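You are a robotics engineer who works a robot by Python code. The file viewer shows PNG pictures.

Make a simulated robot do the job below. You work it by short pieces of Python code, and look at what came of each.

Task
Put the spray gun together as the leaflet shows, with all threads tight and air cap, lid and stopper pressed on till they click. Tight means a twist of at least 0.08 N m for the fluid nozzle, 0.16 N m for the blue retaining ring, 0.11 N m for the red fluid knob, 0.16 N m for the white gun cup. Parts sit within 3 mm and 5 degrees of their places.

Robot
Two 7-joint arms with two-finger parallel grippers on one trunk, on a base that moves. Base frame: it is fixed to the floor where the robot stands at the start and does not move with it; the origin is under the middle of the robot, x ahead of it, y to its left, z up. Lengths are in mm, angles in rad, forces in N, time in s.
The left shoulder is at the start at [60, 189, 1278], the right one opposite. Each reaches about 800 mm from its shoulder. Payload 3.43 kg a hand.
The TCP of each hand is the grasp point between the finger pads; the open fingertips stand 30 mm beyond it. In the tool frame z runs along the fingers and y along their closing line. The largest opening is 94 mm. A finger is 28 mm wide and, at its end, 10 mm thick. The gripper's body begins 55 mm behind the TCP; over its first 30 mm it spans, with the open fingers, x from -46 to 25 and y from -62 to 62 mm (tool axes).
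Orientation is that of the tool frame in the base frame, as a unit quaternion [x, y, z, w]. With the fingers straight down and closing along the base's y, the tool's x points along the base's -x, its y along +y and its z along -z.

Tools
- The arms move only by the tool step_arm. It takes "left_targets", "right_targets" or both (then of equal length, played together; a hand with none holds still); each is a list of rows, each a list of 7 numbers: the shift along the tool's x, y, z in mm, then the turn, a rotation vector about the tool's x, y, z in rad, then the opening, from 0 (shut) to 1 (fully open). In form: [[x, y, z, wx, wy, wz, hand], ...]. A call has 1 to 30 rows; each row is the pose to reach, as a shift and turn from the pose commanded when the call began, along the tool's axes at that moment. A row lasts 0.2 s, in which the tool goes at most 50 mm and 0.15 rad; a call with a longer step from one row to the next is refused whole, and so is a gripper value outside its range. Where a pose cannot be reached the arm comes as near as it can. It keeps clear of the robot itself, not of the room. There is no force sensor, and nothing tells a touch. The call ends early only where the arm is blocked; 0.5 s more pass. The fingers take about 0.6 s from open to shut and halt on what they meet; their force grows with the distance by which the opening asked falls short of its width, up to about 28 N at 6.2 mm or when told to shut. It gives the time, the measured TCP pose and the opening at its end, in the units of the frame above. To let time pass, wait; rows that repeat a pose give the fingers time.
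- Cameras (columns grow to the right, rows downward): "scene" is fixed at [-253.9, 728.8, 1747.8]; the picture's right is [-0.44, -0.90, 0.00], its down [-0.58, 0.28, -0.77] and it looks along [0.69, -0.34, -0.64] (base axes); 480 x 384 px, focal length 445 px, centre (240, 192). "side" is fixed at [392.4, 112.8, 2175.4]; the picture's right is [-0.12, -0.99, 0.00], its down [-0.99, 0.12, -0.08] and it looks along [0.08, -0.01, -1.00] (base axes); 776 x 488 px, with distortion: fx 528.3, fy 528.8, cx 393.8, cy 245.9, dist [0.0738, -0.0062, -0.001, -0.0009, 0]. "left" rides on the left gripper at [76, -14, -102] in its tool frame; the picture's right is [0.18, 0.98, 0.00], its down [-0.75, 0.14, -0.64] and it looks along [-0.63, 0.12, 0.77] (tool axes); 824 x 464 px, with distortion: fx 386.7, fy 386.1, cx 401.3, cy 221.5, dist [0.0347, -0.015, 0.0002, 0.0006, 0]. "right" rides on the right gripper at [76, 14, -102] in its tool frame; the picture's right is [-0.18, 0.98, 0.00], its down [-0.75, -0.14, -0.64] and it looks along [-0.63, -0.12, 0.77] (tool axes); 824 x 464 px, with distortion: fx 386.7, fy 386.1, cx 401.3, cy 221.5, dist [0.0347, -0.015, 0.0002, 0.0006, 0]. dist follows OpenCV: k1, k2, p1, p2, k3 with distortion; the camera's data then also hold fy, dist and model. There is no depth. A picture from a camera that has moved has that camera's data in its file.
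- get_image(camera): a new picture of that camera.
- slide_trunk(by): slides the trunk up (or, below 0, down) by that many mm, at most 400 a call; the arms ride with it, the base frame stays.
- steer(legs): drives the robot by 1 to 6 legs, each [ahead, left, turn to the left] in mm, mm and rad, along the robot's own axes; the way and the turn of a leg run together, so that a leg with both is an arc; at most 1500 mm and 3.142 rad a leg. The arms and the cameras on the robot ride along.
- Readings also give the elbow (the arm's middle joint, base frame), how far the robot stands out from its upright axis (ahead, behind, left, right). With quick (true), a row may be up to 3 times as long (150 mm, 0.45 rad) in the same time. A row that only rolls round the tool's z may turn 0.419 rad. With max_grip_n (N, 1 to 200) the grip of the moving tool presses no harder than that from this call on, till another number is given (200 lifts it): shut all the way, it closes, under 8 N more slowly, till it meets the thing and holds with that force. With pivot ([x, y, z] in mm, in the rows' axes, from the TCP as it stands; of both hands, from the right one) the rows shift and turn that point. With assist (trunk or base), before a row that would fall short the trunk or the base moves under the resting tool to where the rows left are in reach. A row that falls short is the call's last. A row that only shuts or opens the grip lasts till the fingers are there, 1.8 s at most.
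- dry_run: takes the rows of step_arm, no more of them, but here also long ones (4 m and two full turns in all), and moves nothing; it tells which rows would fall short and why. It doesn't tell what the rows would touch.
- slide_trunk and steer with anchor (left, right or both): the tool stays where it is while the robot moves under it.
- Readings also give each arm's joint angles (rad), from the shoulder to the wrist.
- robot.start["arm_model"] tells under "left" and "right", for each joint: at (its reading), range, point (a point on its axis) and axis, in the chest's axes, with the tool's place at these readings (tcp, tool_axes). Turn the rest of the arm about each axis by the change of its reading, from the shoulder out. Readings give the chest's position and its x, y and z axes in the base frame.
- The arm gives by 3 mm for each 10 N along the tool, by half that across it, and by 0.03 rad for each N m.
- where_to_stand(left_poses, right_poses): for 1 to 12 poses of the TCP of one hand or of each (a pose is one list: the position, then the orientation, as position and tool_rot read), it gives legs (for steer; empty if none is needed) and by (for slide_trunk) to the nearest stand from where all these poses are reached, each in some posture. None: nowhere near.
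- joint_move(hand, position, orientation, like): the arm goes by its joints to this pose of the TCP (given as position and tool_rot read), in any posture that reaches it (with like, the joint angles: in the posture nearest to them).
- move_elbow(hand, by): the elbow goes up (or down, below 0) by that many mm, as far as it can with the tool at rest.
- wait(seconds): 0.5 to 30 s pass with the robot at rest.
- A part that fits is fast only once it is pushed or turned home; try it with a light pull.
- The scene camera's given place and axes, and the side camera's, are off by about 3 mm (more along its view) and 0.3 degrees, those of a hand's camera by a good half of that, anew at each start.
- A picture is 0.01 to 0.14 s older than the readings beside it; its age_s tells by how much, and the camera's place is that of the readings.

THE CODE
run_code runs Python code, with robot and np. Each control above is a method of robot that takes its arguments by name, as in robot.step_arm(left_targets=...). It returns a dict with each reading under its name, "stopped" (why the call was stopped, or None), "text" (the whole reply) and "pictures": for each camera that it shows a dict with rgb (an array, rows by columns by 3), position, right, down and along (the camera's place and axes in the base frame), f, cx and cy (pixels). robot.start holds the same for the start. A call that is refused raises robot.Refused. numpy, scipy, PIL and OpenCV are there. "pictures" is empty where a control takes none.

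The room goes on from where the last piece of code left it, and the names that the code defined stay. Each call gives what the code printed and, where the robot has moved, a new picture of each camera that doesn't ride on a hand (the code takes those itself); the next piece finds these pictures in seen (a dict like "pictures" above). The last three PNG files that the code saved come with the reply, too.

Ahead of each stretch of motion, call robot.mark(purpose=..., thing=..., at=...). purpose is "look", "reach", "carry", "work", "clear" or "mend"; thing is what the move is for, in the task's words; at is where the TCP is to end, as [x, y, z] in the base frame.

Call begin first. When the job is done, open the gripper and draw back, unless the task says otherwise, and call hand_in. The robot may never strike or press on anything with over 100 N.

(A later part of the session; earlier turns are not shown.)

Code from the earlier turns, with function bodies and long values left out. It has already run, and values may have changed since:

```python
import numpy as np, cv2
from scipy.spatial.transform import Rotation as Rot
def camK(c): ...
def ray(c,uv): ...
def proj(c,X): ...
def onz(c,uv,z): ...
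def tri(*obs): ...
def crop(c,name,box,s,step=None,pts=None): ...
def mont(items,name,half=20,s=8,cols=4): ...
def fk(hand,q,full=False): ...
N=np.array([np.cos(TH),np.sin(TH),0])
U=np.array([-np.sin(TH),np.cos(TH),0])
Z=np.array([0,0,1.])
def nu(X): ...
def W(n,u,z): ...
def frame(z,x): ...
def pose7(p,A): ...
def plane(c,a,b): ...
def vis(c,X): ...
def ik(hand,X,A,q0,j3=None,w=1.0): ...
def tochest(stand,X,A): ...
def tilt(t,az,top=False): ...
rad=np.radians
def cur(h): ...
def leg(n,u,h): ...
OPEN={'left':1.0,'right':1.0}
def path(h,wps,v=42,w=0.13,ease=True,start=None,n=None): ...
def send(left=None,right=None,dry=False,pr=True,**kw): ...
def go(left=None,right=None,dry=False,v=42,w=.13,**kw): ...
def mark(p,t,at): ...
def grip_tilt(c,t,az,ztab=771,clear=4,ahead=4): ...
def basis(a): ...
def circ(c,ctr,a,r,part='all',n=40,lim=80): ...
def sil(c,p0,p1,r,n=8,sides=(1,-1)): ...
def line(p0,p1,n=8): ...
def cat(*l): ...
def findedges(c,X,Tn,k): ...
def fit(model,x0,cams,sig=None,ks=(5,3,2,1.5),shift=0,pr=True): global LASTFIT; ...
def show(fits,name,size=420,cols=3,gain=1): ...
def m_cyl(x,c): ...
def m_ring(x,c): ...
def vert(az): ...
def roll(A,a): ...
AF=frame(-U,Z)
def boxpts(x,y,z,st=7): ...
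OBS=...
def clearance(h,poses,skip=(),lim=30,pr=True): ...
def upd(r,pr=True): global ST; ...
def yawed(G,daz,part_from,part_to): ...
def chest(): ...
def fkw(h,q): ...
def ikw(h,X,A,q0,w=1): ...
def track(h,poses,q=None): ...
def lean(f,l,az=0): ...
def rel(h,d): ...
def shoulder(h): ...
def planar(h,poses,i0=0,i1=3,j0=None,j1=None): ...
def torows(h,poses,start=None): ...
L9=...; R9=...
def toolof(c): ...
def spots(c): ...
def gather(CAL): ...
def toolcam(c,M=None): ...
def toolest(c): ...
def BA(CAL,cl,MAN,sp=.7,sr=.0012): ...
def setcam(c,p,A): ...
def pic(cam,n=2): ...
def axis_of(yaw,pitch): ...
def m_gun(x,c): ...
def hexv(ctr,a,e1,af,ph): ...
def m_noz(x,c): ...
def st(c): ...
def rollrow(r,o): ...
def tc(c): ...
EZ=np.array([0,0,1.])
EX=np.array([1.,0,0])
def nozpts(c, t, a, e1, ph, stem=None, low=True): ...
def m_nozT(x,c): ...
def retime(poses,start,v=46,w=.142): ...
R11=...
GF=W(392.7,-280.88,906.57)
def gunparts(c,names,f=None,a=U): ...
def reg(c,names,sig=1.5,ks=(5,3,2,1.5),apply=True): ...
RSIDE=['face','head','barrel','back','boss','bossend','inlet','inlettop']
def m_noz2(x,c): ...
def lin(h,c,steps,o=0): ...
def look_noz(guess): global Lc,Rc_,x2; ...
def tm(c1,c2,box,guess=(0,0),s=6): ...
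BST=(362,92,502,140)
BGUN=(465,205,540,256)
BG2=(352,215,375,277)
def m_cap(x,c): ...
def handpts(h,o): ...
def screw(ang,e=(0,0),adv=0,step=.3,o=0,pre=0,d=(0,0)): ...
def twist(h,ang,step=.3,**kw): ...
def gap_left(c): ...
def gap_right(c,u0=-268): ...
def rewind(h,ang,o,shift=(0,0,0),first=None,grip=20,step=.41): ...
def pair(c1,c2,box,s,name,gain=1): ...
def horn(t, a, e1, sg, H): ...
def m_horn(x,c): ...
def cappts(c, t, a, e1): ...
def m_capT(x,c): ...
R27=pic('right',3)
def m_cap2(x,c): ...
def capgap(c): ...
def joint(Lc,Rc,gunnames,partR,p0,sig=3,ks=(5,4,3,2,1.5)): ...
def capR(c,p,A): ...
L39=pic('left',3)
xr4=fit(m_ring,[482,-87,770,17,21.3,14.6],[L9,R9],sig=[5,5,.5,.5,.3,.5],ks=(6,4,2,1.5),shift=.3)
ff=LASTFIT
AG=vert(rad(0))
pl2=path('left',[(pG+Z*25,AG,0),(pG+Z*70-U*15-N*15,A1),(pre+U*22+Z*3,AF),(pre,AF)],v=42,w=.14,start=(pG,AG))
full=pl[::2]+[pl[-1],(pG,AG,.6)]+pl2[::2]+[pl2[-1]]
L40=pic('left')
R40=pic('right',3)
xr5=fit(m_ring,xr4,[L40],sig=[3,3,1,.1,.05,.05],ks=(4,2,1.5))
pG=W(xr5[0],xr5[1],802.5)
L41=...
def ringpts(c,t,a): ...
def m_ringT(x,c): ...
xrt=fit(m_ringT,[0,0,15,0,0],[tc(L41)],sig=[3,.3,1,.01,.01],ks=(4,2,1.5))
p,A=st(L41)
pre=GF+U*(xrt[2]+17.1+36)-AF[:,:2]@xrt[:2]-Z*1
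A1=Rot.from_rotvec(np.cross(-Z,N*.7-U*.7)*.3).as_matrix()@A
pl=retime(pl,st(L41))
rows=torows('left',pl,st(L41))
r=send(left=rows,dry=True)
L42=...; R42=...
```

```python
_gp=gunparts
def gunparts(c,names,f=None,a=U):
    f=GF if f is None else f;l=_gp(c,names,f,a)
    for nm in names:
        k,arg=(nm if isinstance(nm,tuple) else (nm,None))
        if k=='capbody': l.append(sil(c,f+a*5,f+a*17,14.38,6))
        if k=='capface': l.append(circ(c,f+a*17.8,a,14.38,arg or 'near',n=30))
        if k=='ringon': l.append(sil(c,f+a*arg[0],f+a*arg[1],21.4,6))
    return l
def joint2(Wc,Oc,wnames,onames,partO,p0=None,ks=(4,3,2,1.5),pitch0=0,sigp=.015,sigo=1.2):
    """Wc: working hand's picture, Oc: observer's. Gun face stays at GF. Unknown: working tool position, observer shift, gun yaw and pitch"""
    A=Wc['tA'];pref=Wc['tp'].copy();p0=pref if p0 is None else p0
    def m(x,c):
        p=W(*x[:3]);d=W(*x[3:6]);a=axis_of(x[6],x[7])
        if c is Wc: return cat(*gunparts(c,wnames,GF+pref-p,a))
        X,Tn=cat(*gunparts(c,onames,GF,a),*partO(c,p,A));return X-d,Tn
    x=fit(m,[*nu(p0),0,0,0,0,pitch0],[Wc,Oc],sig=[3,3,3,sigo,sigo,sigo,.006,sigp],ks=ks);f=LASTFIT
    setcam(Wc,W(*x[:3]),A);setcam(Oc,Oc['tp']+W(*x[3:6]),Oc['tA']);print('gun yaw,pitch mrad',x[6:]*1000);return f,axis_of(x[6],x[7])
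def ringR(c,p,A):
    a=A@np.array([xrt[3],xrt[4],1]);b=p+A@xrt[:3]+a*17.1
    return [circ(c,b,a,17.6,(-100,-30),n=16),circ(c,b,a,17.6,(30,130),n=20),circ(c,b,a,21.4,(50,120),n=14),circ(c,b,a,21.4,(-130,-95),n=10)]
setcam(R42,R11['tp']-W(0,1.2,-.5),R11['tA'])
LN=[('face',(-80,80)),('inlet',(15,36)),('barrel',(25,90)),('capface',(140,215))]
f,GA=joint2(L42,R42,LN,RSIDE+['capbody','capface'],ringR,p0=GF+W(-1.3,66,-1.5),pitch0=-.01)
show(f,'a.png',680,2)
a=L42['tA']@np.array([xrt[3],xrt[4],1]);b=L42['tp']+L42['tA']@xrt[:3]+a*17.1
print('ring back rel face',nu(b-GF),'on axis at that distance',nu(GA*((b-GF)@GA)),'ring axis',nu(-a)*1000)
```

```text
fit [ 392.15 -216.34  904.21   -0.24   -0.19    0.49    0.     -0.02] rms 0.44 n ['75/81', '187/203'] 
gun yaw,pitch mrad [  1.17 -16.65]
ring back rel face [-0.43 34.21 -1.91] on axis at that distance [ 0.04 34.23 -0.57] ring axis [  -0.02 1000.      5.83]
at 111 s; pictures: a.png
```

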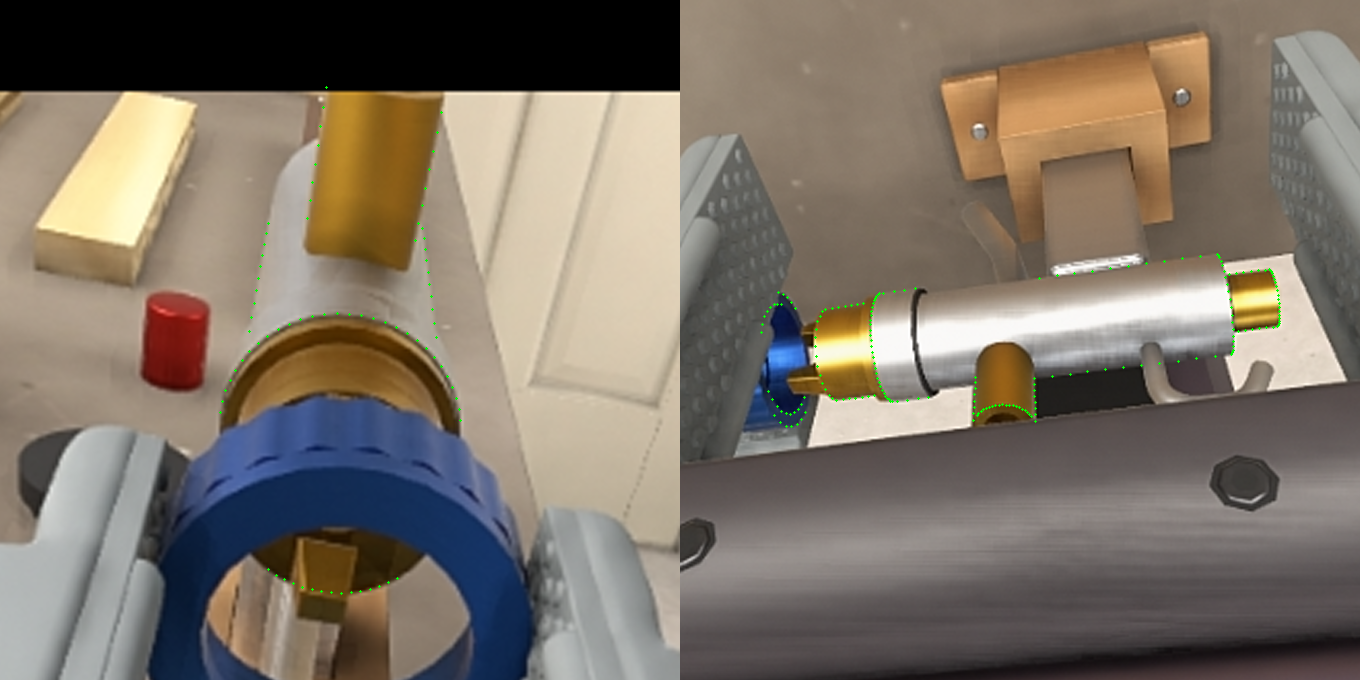

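```python
c0=W(.45,0,1.6)
send(left=lin('left',L42,[c0-U*9,c0-U*19,c0-U*27]))
L43=pic('left',3);R43=pic('right',3);setcam(R43,R42['tp'],R42['tA'])
def ringR2(c,p,A):
    a=A@np.array([xrt[3],xrt[4],1]);t=p+A@xrt[:3];b=t+a*17.1
    return [circ(c,b,a,17.6,(20,70),n=12),circ(c,b,a,21.4,(25,110),n=20),circ(c,t,a,21.35,(15,80),n=16)]
print(tm(R42,R43,BST),tm(R42,R43,BG2))
f,GA=joint2(L43,R43,[('face',(-25,25)),('inlet',(15,36)),('barrel',(25,90)),('capface',(130,230))],RSIDE,ringR2,p0=L42['tp']+c0-U*27,pitch0=-.016,sigp=.005,ks=(3,2,1.5))
show(f,'a.png',680,2);crop(L43,'b.png',(310,60,490,230),5);crop(R43,'c.png',(270,190,400,310),7)
a=L43['tA']@np.array([xrt[3],xrt[4],1]);t=L43['tp']+L43['tA']@xrt[:3]+a*3;b=t+a*14.1
print('ring back rel face',nu(b-GF),'lip rel cap face',nu(t-GF-GA*17.8))
```

```text
t 112.2 stopped None
  left [ 392.98 -240.06  906.3 ] w 41.9 q [ 0.44  1.58  0.12  1.81 -1.98 -1.41  2.79]
  right [ 480.28 -333.23  984.3 ] w 92.8 q [-0.54  0.46  0.55  1.74 -0.    0.39 -2.6 ]
  ! left joints allow a turn about the tool's z of: [5.934, -0.175]
[ 0.07 -0.16  0.99] [ 0.12 -0.28  0.98]
fit [ 392.74 -243.29  905.97    0.03    0.18    0.24    0.     -0.02] rms 0.4 n ['46/81', '159/170'] 
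gun yaw,pitch mrad [  0.18 -18.16]
ring back rel face [ 0.11  7.26 -0.17] lip rel cap face [0.13 3.56 0.24]
at 112 s; pictures: scene, side, a.png, b.png, c.png
```

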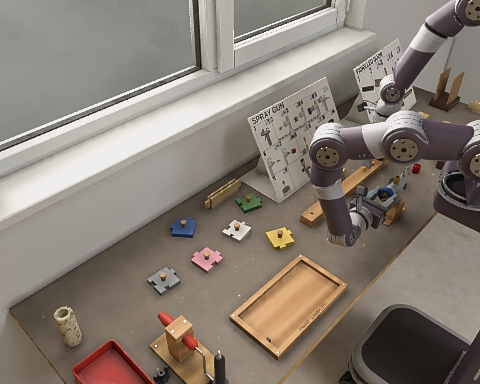

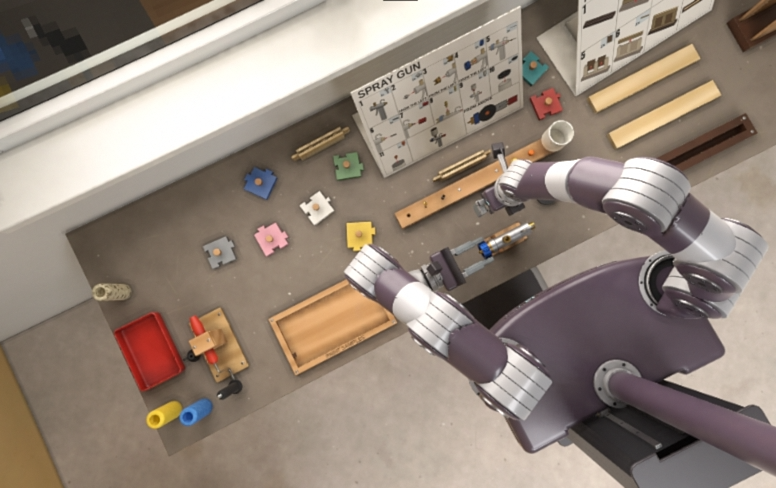

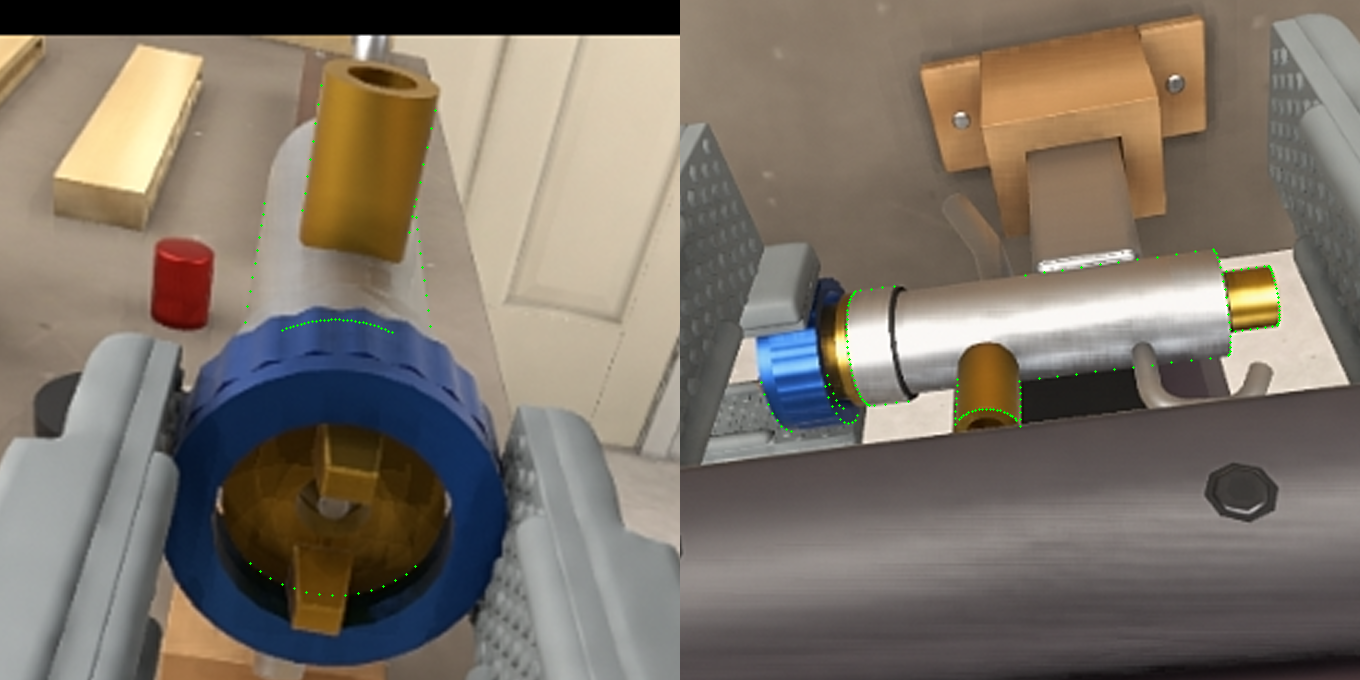

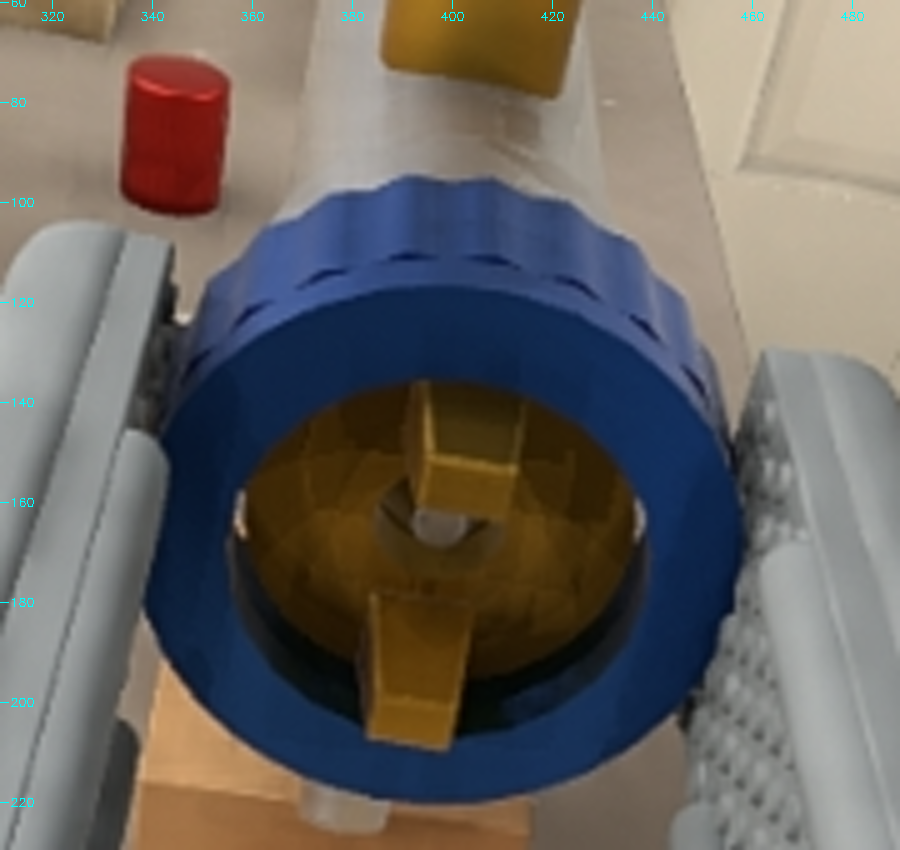

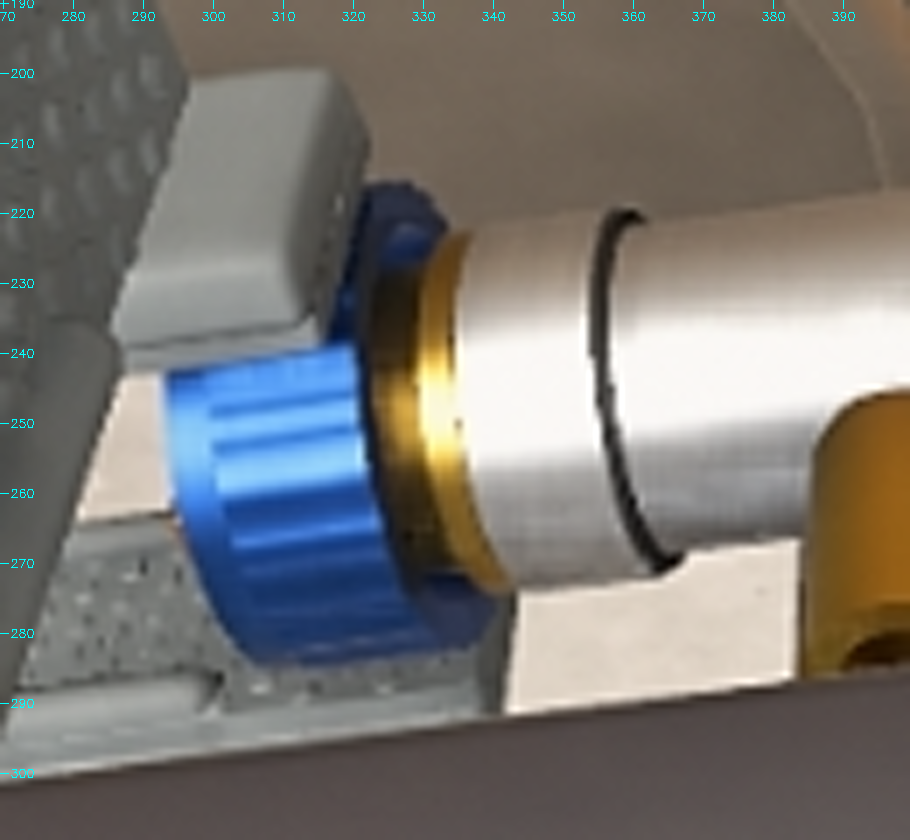

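```python
c0=W(-.1,0,-.15)
send(left=lin('left',L43,[c0-U*3,c0-U*6,c0-U*10+Z*.2,c0-U*14.5+Z*.6]))
def ringdepth(Rc,guess,pr=True):
    setcam(Rc,R42['tp'],R42['tA'])
    def m(x,c):
        d=W(*x[:3]);a=axis_of(0,x[3]);t=GF+a*x[4]
        X,Tn=cat(*gunparts(c,[('barrel',(45,102)),'back','boss','bossend','inlet','inlettop'],GF,a),circ(c,t,a,21.35,(5,80),n=20),circ(c,GF+a*17.8,a,14.38,(10,80),n=12));return X-d,Tn
    x=fit(m,[0,0,0,-.005,guess],[Rc],sig=[1,3,1,.015,4],ks=(4,3,2,1.5),pr=False);show(LASTFIT,'f.png',700)
    s=tm(R27,Rc,BST);g=tm(R27,Rc,BGUN)
    print('ring front from face',round(x[4],2),'gun pitch',round(x[3]*1000),'gun vs rest',((g-s*1.3)[:2]*.62).round(2));return x[4]
L44=pic('left');R44=pic('right',3);ringdepth(R44,10.5)
pair(L43,L44,(335,85,465,225),5,'a.png',1.2);pair(R43,R44,(285,200,375,295),7,'b.png')
```

```text
t 113.5 stopped None
  left [ 393.45 -248.33  906.9 ] w 42.0 q [ 0.4   1.58  0.13  1.82 -1.94 -1.43  2.77]
  right [ 479.77 -331.13  985.6 ] w 92.8 q [-0.53  0.46  0.55  1.75  0.    0.39 -2.61]
  ! left joints allow a turn about the tool's z of: [5.934, -0.175]
ring front from face 13.97 gun pitch 2 gun vs rest [ 2.19 -0.59]
at 113 s; pictures: scene, side, f.png, a.png, b.png
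```

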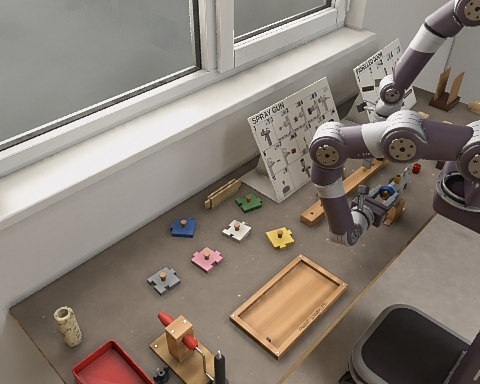

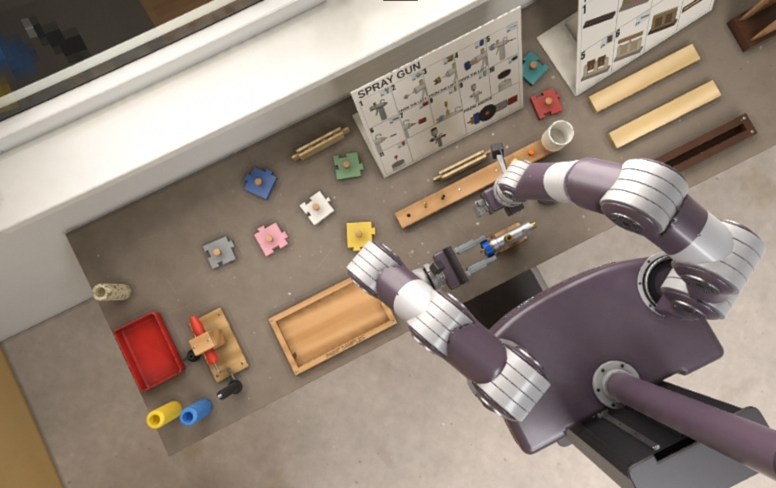

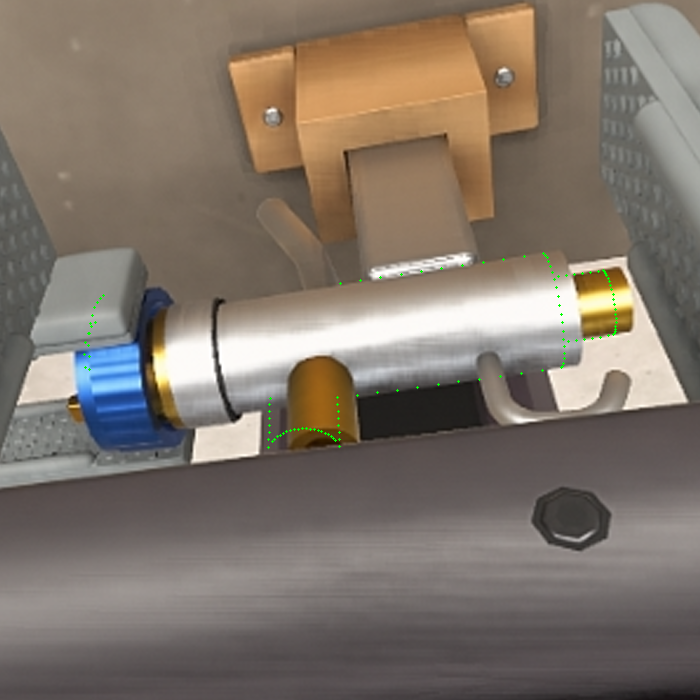

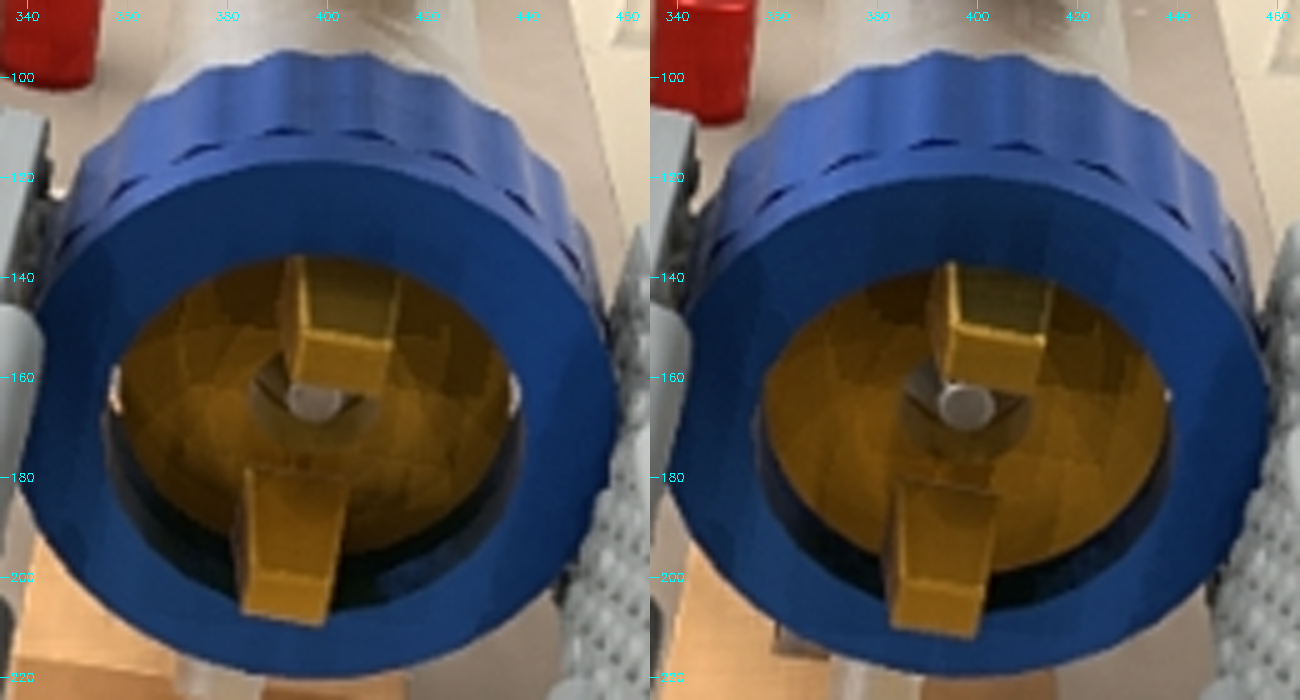

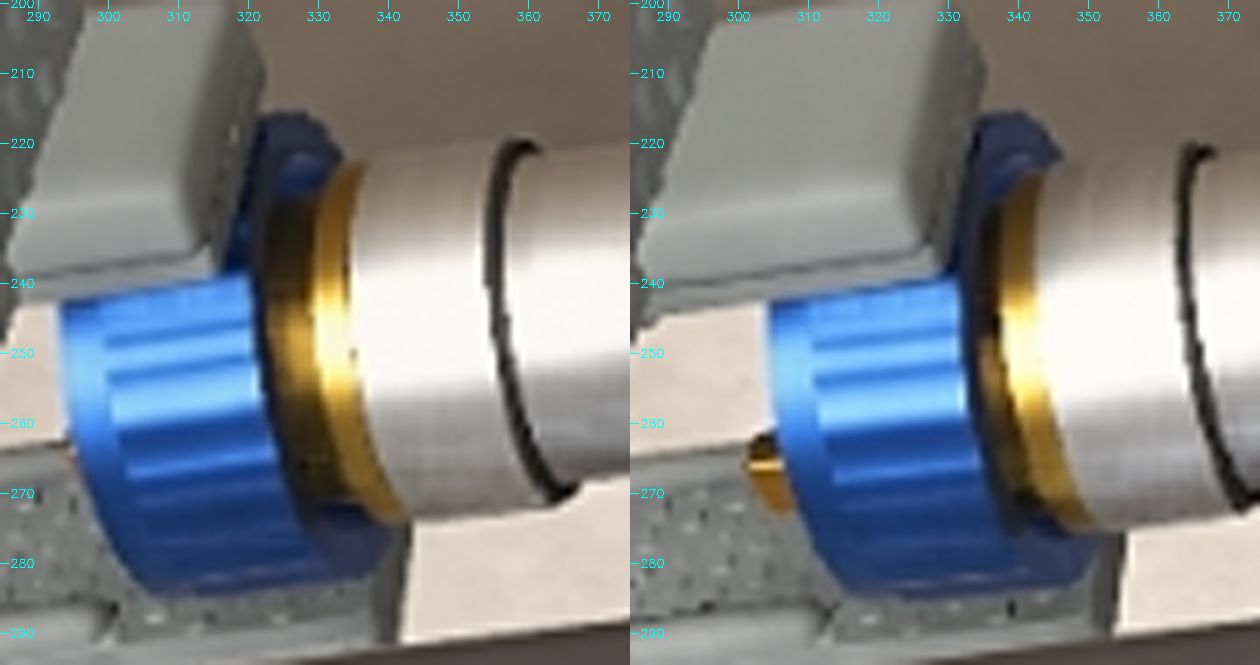

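```python
mark('mend','blue retaining ring',GF+U*37)
send(left=lin('left',L43,[U*7-Z*.2,U*13.3-Z*.5]))
L45=pic('left',4);R45=pic('right',4)
print(tm(R43,R45,BST),tm(R43,R45,BG2),'ring',tm(R43,R45,(292,240,324,283)))
def lipfit(c,zc):
    t=tc(c)
    x=fit(lambda x,c:cat(*ringpts(c,np.array(x[:3]),np.array([x[3],x[4],1])/np.linalg.norm([x[3],x[4],1]))),[.3,0,13.2,0,0],[t],sig=[3,.3,1,.05,.01],ks=(4,2,1.5));f1=LASTFIT
    a=np.array([x[3],x[4],1]);e1=EX
    def m(y,c):
        q=np.array([y[0],y[1],y[2]]);l=[circ(c,q,EZ,14.38,(100,150),n=20),circ(c,q,EZ,14.38,(210,260),n=20)]
        for sg in(1,-1):
            B,Tp=horn(q,-EZ,EX,sg,[6.5,13.5,8.1,11.7,2.8,10.95]);l+=[line(Tp[k],Tp[(k+1)%4],4 if k%2==0 else 2) for k in range(4)]
        return cat(*l)
    y=fit(m,[0,0,x[2]+zc],[t],sig=[3,3,.1],ks=(4,2,1.5));lip=x[:3]+a*4.3
    print('cap centre - lip centre (tool x up, y toward robot)',(y-lip)[:2].round(2));return [(t,np.vstack([f1[0][1],LASTFIT[0][1]]))]
ff=lipfit(L43,4.3+2.26)+lipfit(L44,4.3)
crop(L45,'b.png',(335,85,465,225),7);pair(R43,R45,(285,200,375,295),7,'c.png');show(ff,'a.png',650,2,1.5)
```

```text
t 114.3 stopped None
  left [ 392.4  -243.36  904.7 ] w 41.9 q [ 0.43  1.58  0.13  1.81 -1.98 -1.41  2.79]
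  right [ 479.11 -332.91  985.5 ] w 92.8 q [-0.54  0.46  0.55  1.74 -0.    0.4  -2.6 ]
  ! left joints allow a turn about the tool's z of: [5.934, -0.175]
[ 0.02 -0.04  1.  ] [ 1.36 -0.    0.97] ring [0.69 0.45 0.96]
fit [ 0.36 -0.13 13.38 -0.   -0.  ] rms 0.37 n ['72/76'] 
fit [ 0.32 -0.05 19.93] rms 0.63 n ['41/44'] 
cap centre - lip centre (tool x up, y toward robot) [-0.02  0.08]
fit [ 0.06 -0.01 13.05  0.04 -0.  ] rms 0.4 n ['71/76'] 
fit [ 0.62 -0.04 17.35] rms 0.28 n ['34/44'] 
cap centre - lip centre (tool x up, y toward robot) [ 0.39 -0.01]
at 114 s; pictures: scene, side, b.png, c.png, a.png
```

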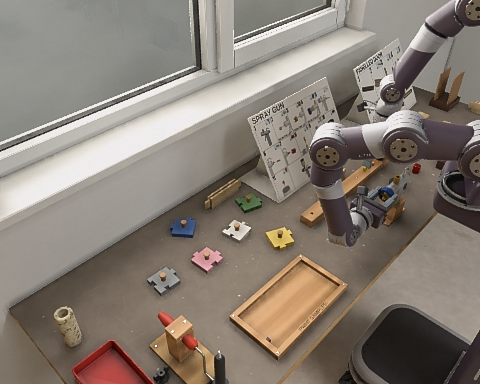

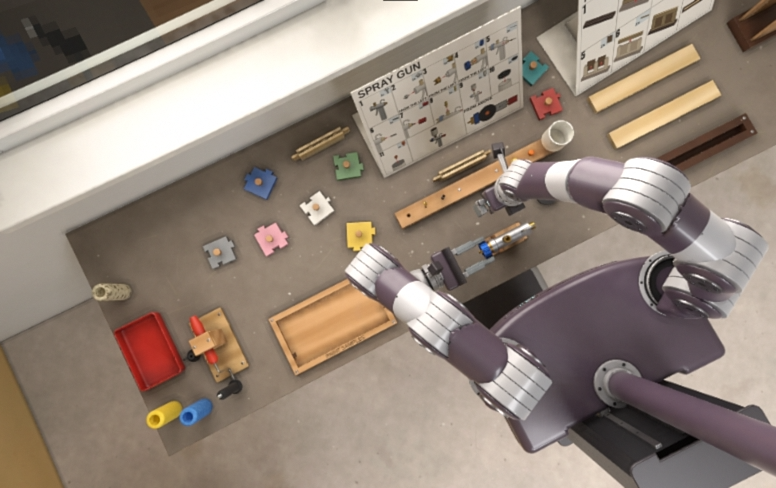

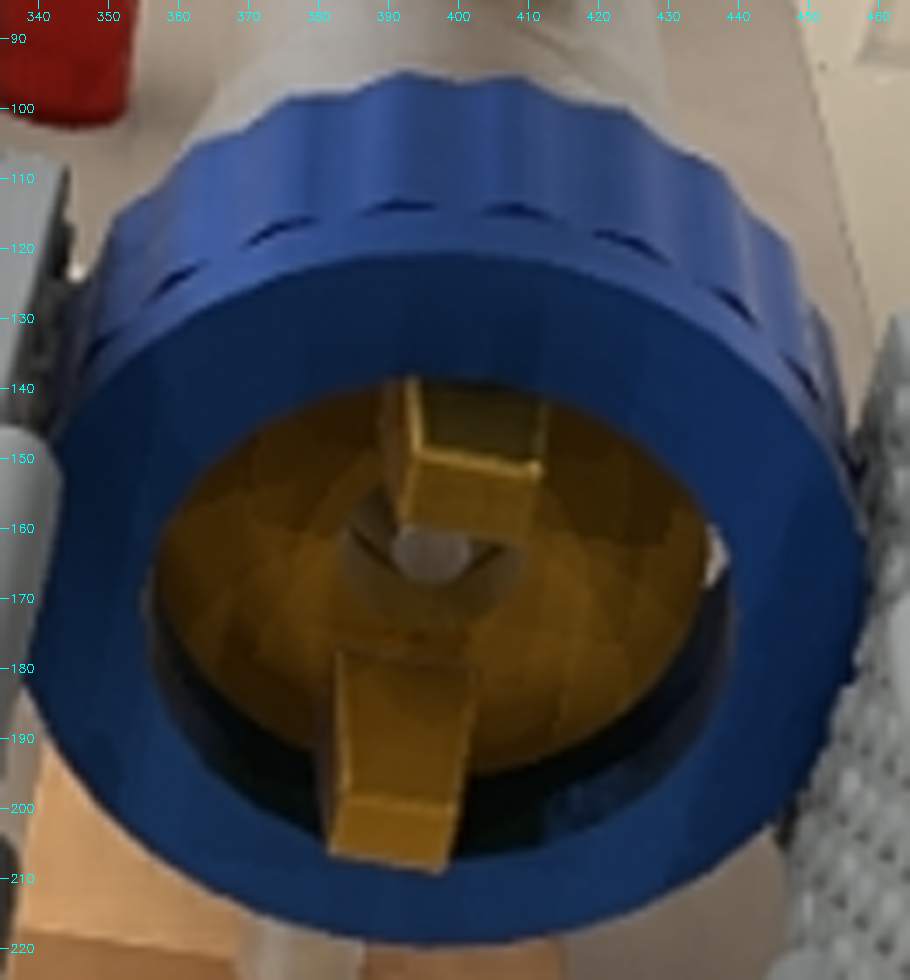

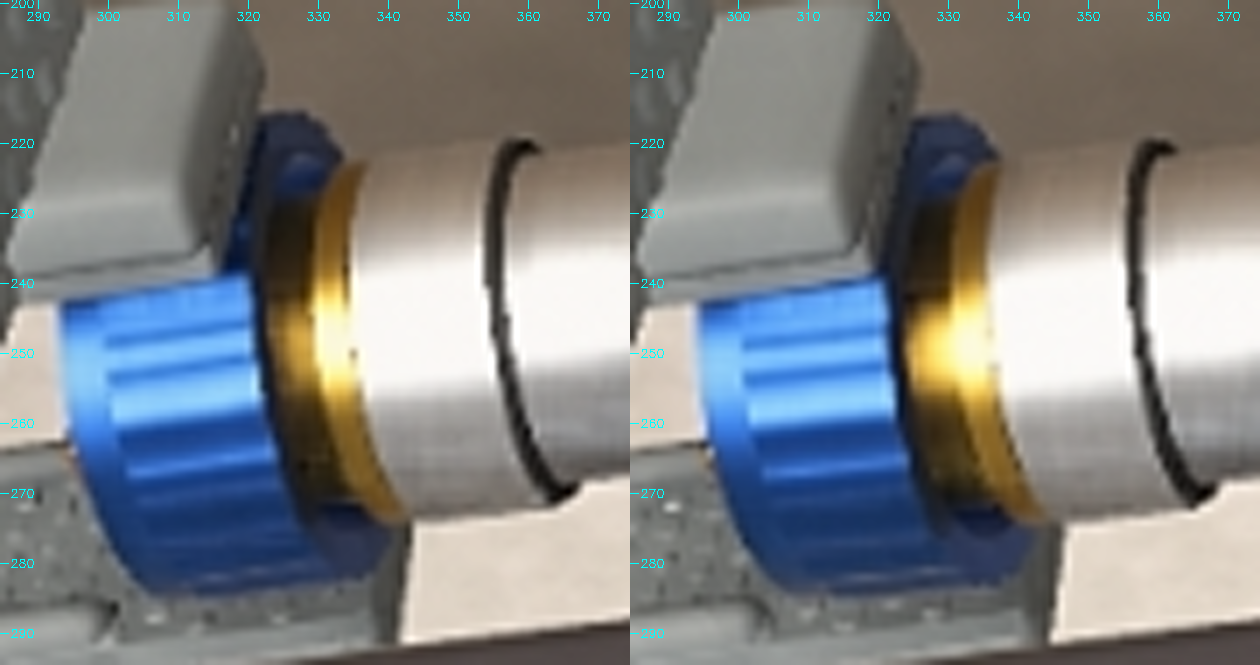

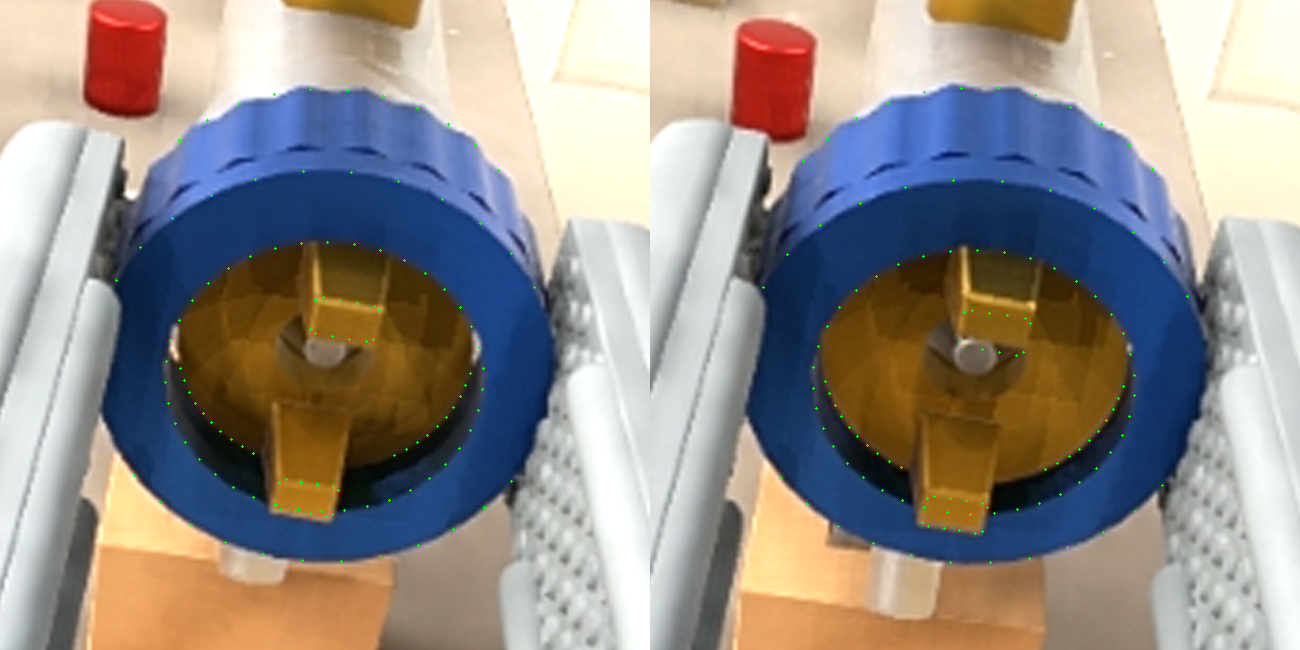

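```python
t=tc(L45)
xrt=fit(lambda x,c:cat(*ringpts(c,np.array(x[:3]),np.array([x[3],x[4],1])/np.linalg.norm([x[3],x[4],1]))),[0,0,13.1,.05,0],[t],sig=[3,.3,1,.05,.01],ks=(4,2,1.5));f0=LASTFIT;print(xrt[3:]*1000)
setcam(R45,R43['tp'],R43['tA'])
LN2=[('inlet',(15,36)),('barrel',(25,90)),('capface',(100,150)),('capface',(210,260))]
f,GA=joint2(L45,R45,LN2,RSIDE,ringR2,p0=L43['tp']+W(-.2,-.5,-.3),pitch0=-.012,sigp=.01,ks=(3,2,1.5))
show(f0+f,'a.png',650,2,1.3)
def ringrep(c):
    a=c['tA']@np.array([xrt[3],xrt[4],1]);a/=np.linalg.norm(a);t=c['tp']+c['tA']@xrt[:3]+a*4.3;b=t+a*12.8
    print('ring back rel face',nu(b-GF),'lip rel cap face',nu(t-GF-GA*17.8),'ring axis mrad',nu(-a)*1000,'tool axis',nu(-c['tA'][:,2])*1000);return t,a
ringrep(L45)
```

```text
fit [-0.03 -0.05 12.91  0.06 -0.  ] rms 0.43 n ['70/76'] 
[56.15 -4.67]
fit [ 392.   -244.1   905.44   -0.11    0.79   -0.47   -0.     -0.01] rms 0.35 n ['61/66', '152/170'] 
gun yaw,pitch mrad [ -0.43 -10.33]
ring back rel face [-0.56  6.79 -0.27] lip rel cap face [-0.61  1.77 -0.78] ring axis mrad [ -4.54 998.55 -53.71] tool axis [  -0.25 1000.      2.38]
at 114 s; pictures: a.png
```

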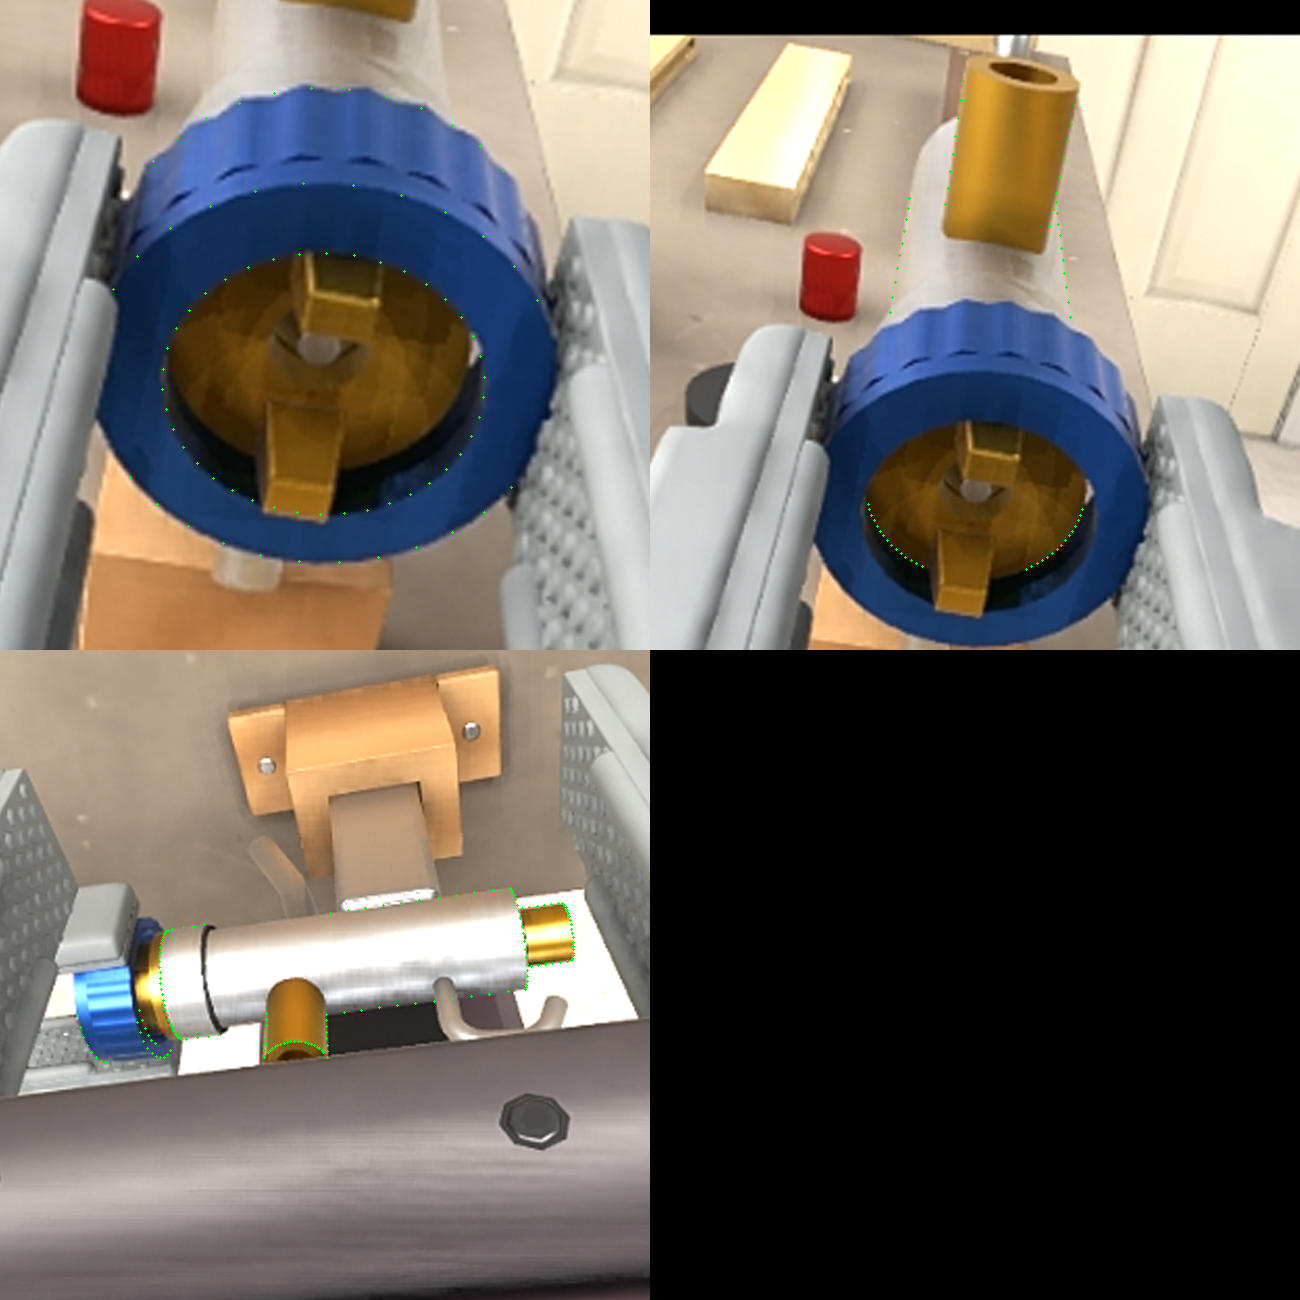

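```python
def aboutpt(c,pt,rotvec_w,shift,o=0,n=2):
    p,A=st(c);out=[]
    for k in range(1,n+1):
        f=k/n;Rw=Rot.from_rotvec(np.array(rotvec_w)*f).as_matrix();out.append((pt+Rw@(p-pt)+np.array(shift)*f,Rw@A,o))
    return out
t_,a_=ringrep(L45)
ps=aboutpt(L45,t_,N*.046,W(.6,0,1.2))
print(nu(-(ps[-1][1]@np.array([xrt[3],xrt[4],1])))*1000)
send(left=torows('left',ps,st(L45)))
L46=pic('left',4);R46=pic('right',4);setcam(R46,R45['tp'],R45['tA'])
print(tm(R45,R46,BST),tm(R45,R46,BG2))
f,GA=joint2(L46,R46,LN2,RSIDE,ringR2,p0=ps[-1][0],pitch0=-.010,sigp=.004,ks=(3,2,1.5));ringrep(L46)
show(f,'a.png',650,2,1.3);crop(L46,'b.png',(335,85,465,225),7)
```

```text
ring back rel face [-0.56  6.79 -0.27] lip rel cap face [-0.61  1.77 -0.78] ring axis mrad [ -4.54 998.55 -53.71] tool axis [  -0.25 1000.      2.38]
[  -4.54 1001.55   -7.75]
t 115.0 stopped None
  left [ 391.58 -242.42  907.6 ] w 41.9 q [ 0.43  1.54  0.14  1.85 -1.96 -1.37  2.78]
  right [ 479.11 -332.91  985.5 ] w 92.8 q [-0.54  0.46  0.55  1.74 -0.    0.39 -2.6 ]
  ! left joints allow a turn about the tool's z of: [5.934, -0.175]
[ 0.03 -0.06  1.  ] [-0.   -0.01  1.  ]
fit [ 392.44 -243.31  907.23   -0.07    0.02   -0.06    0.     -0.01] rms 0.34 n ['60/66', '157/170'] 
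gun yaw,pitch mrad [ 1.13 -9.2 ]
ring back rel face [-0.12  7.57  0.21] lip rel cap face [-0.2   2.57  0.25] ring axis mrad [ -4.83 999.93 -10.35] tool axis [ -0.54 998.95  45.76]
at 115 s; pictures: scene, side, a.png, b.png
```

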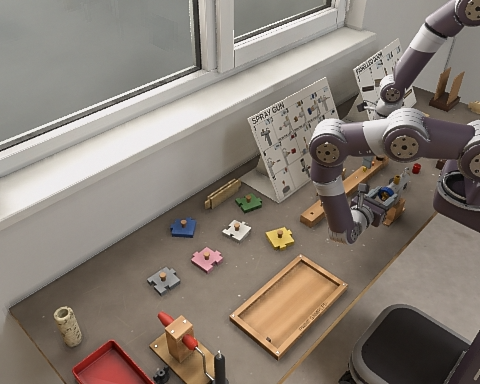

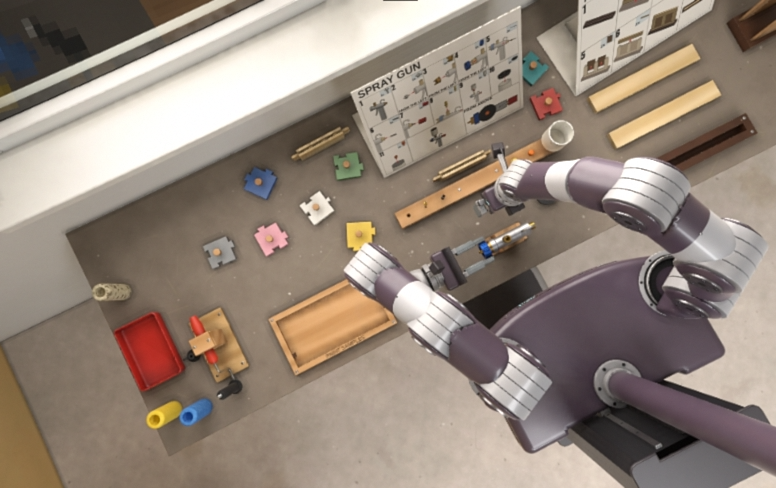

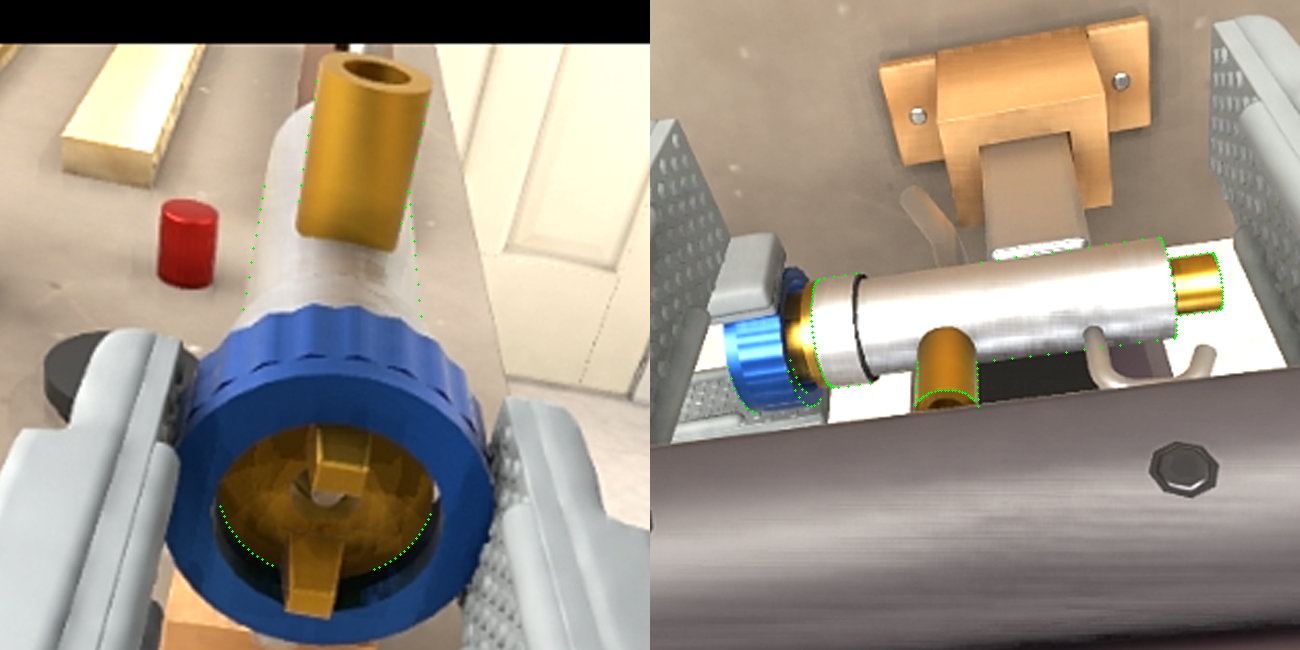

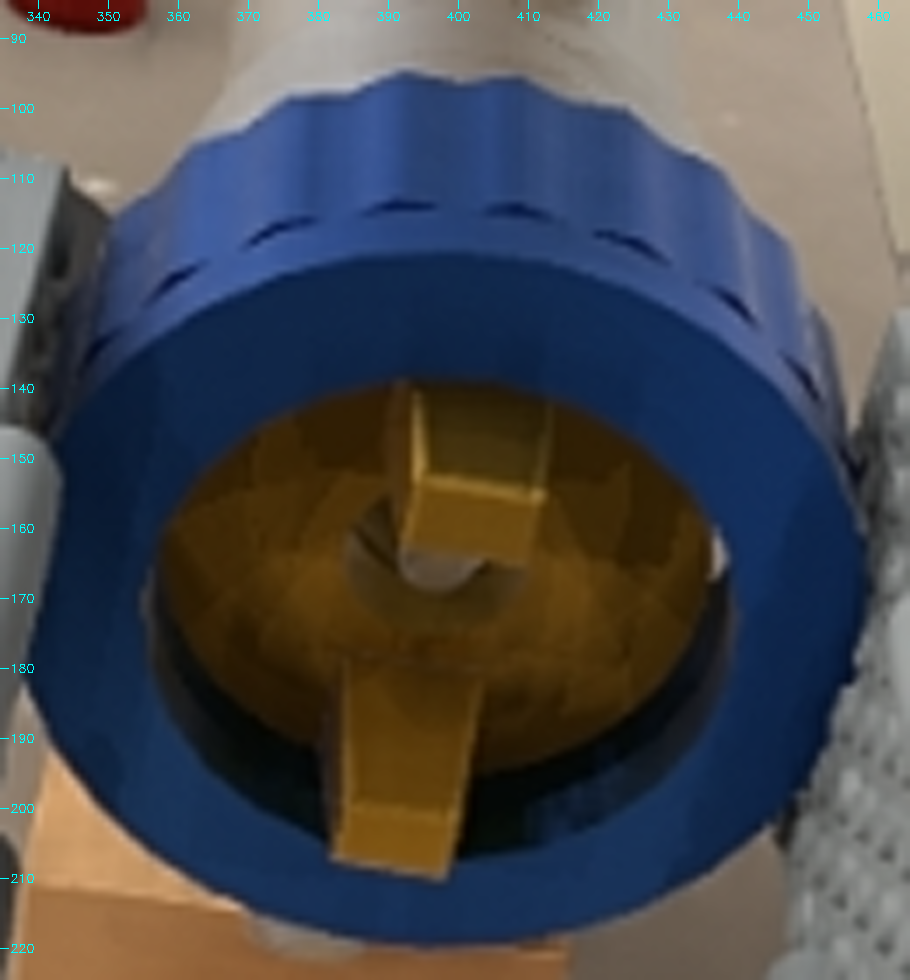

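```python
mark('carry','blue retaining ring',GF+U*22)
c0=W(.25,0,.5)
send(left=lin('left',L46,[c0-U*1.5,c0-U*3,c0-U*4.5,c0-U*6]))
L47=pic('left',3);R47=pic('right',3)
print('stand',tm(R46,R47,BST),'gun',tm(R46,R47,BG2),'ring',tm(R46,R47,(292,240,324,283),(7,0)))
pair(L46,L47,(335,85,465,225),5,'a.png',1.2);pair(R46,R47,(285,200,375,295),7,'b.png')
```

```text
t 116.1 stopped None
  left [ 392.39 -247.73  908.  ] w 41.9 q [ 0.41  1.54  0.14  1.85 -1.94 -1.37  2.77]
  right [ 479.17 -333.04  985.5 ] w 92.8 q [-0.54  0.46  0.55  1.74 -0.    0.39 -2.6 ]
  ! left joints allow a turn about the tool's z of: [5.934, -0.175]
stand [ 0.01 -0.02  1.  ] gun [ 0.17 -0.05  0.98] ring [ 9.22 -0.88  0.92]
at 116 s; pictures: scene, side, a.png, b.png
```

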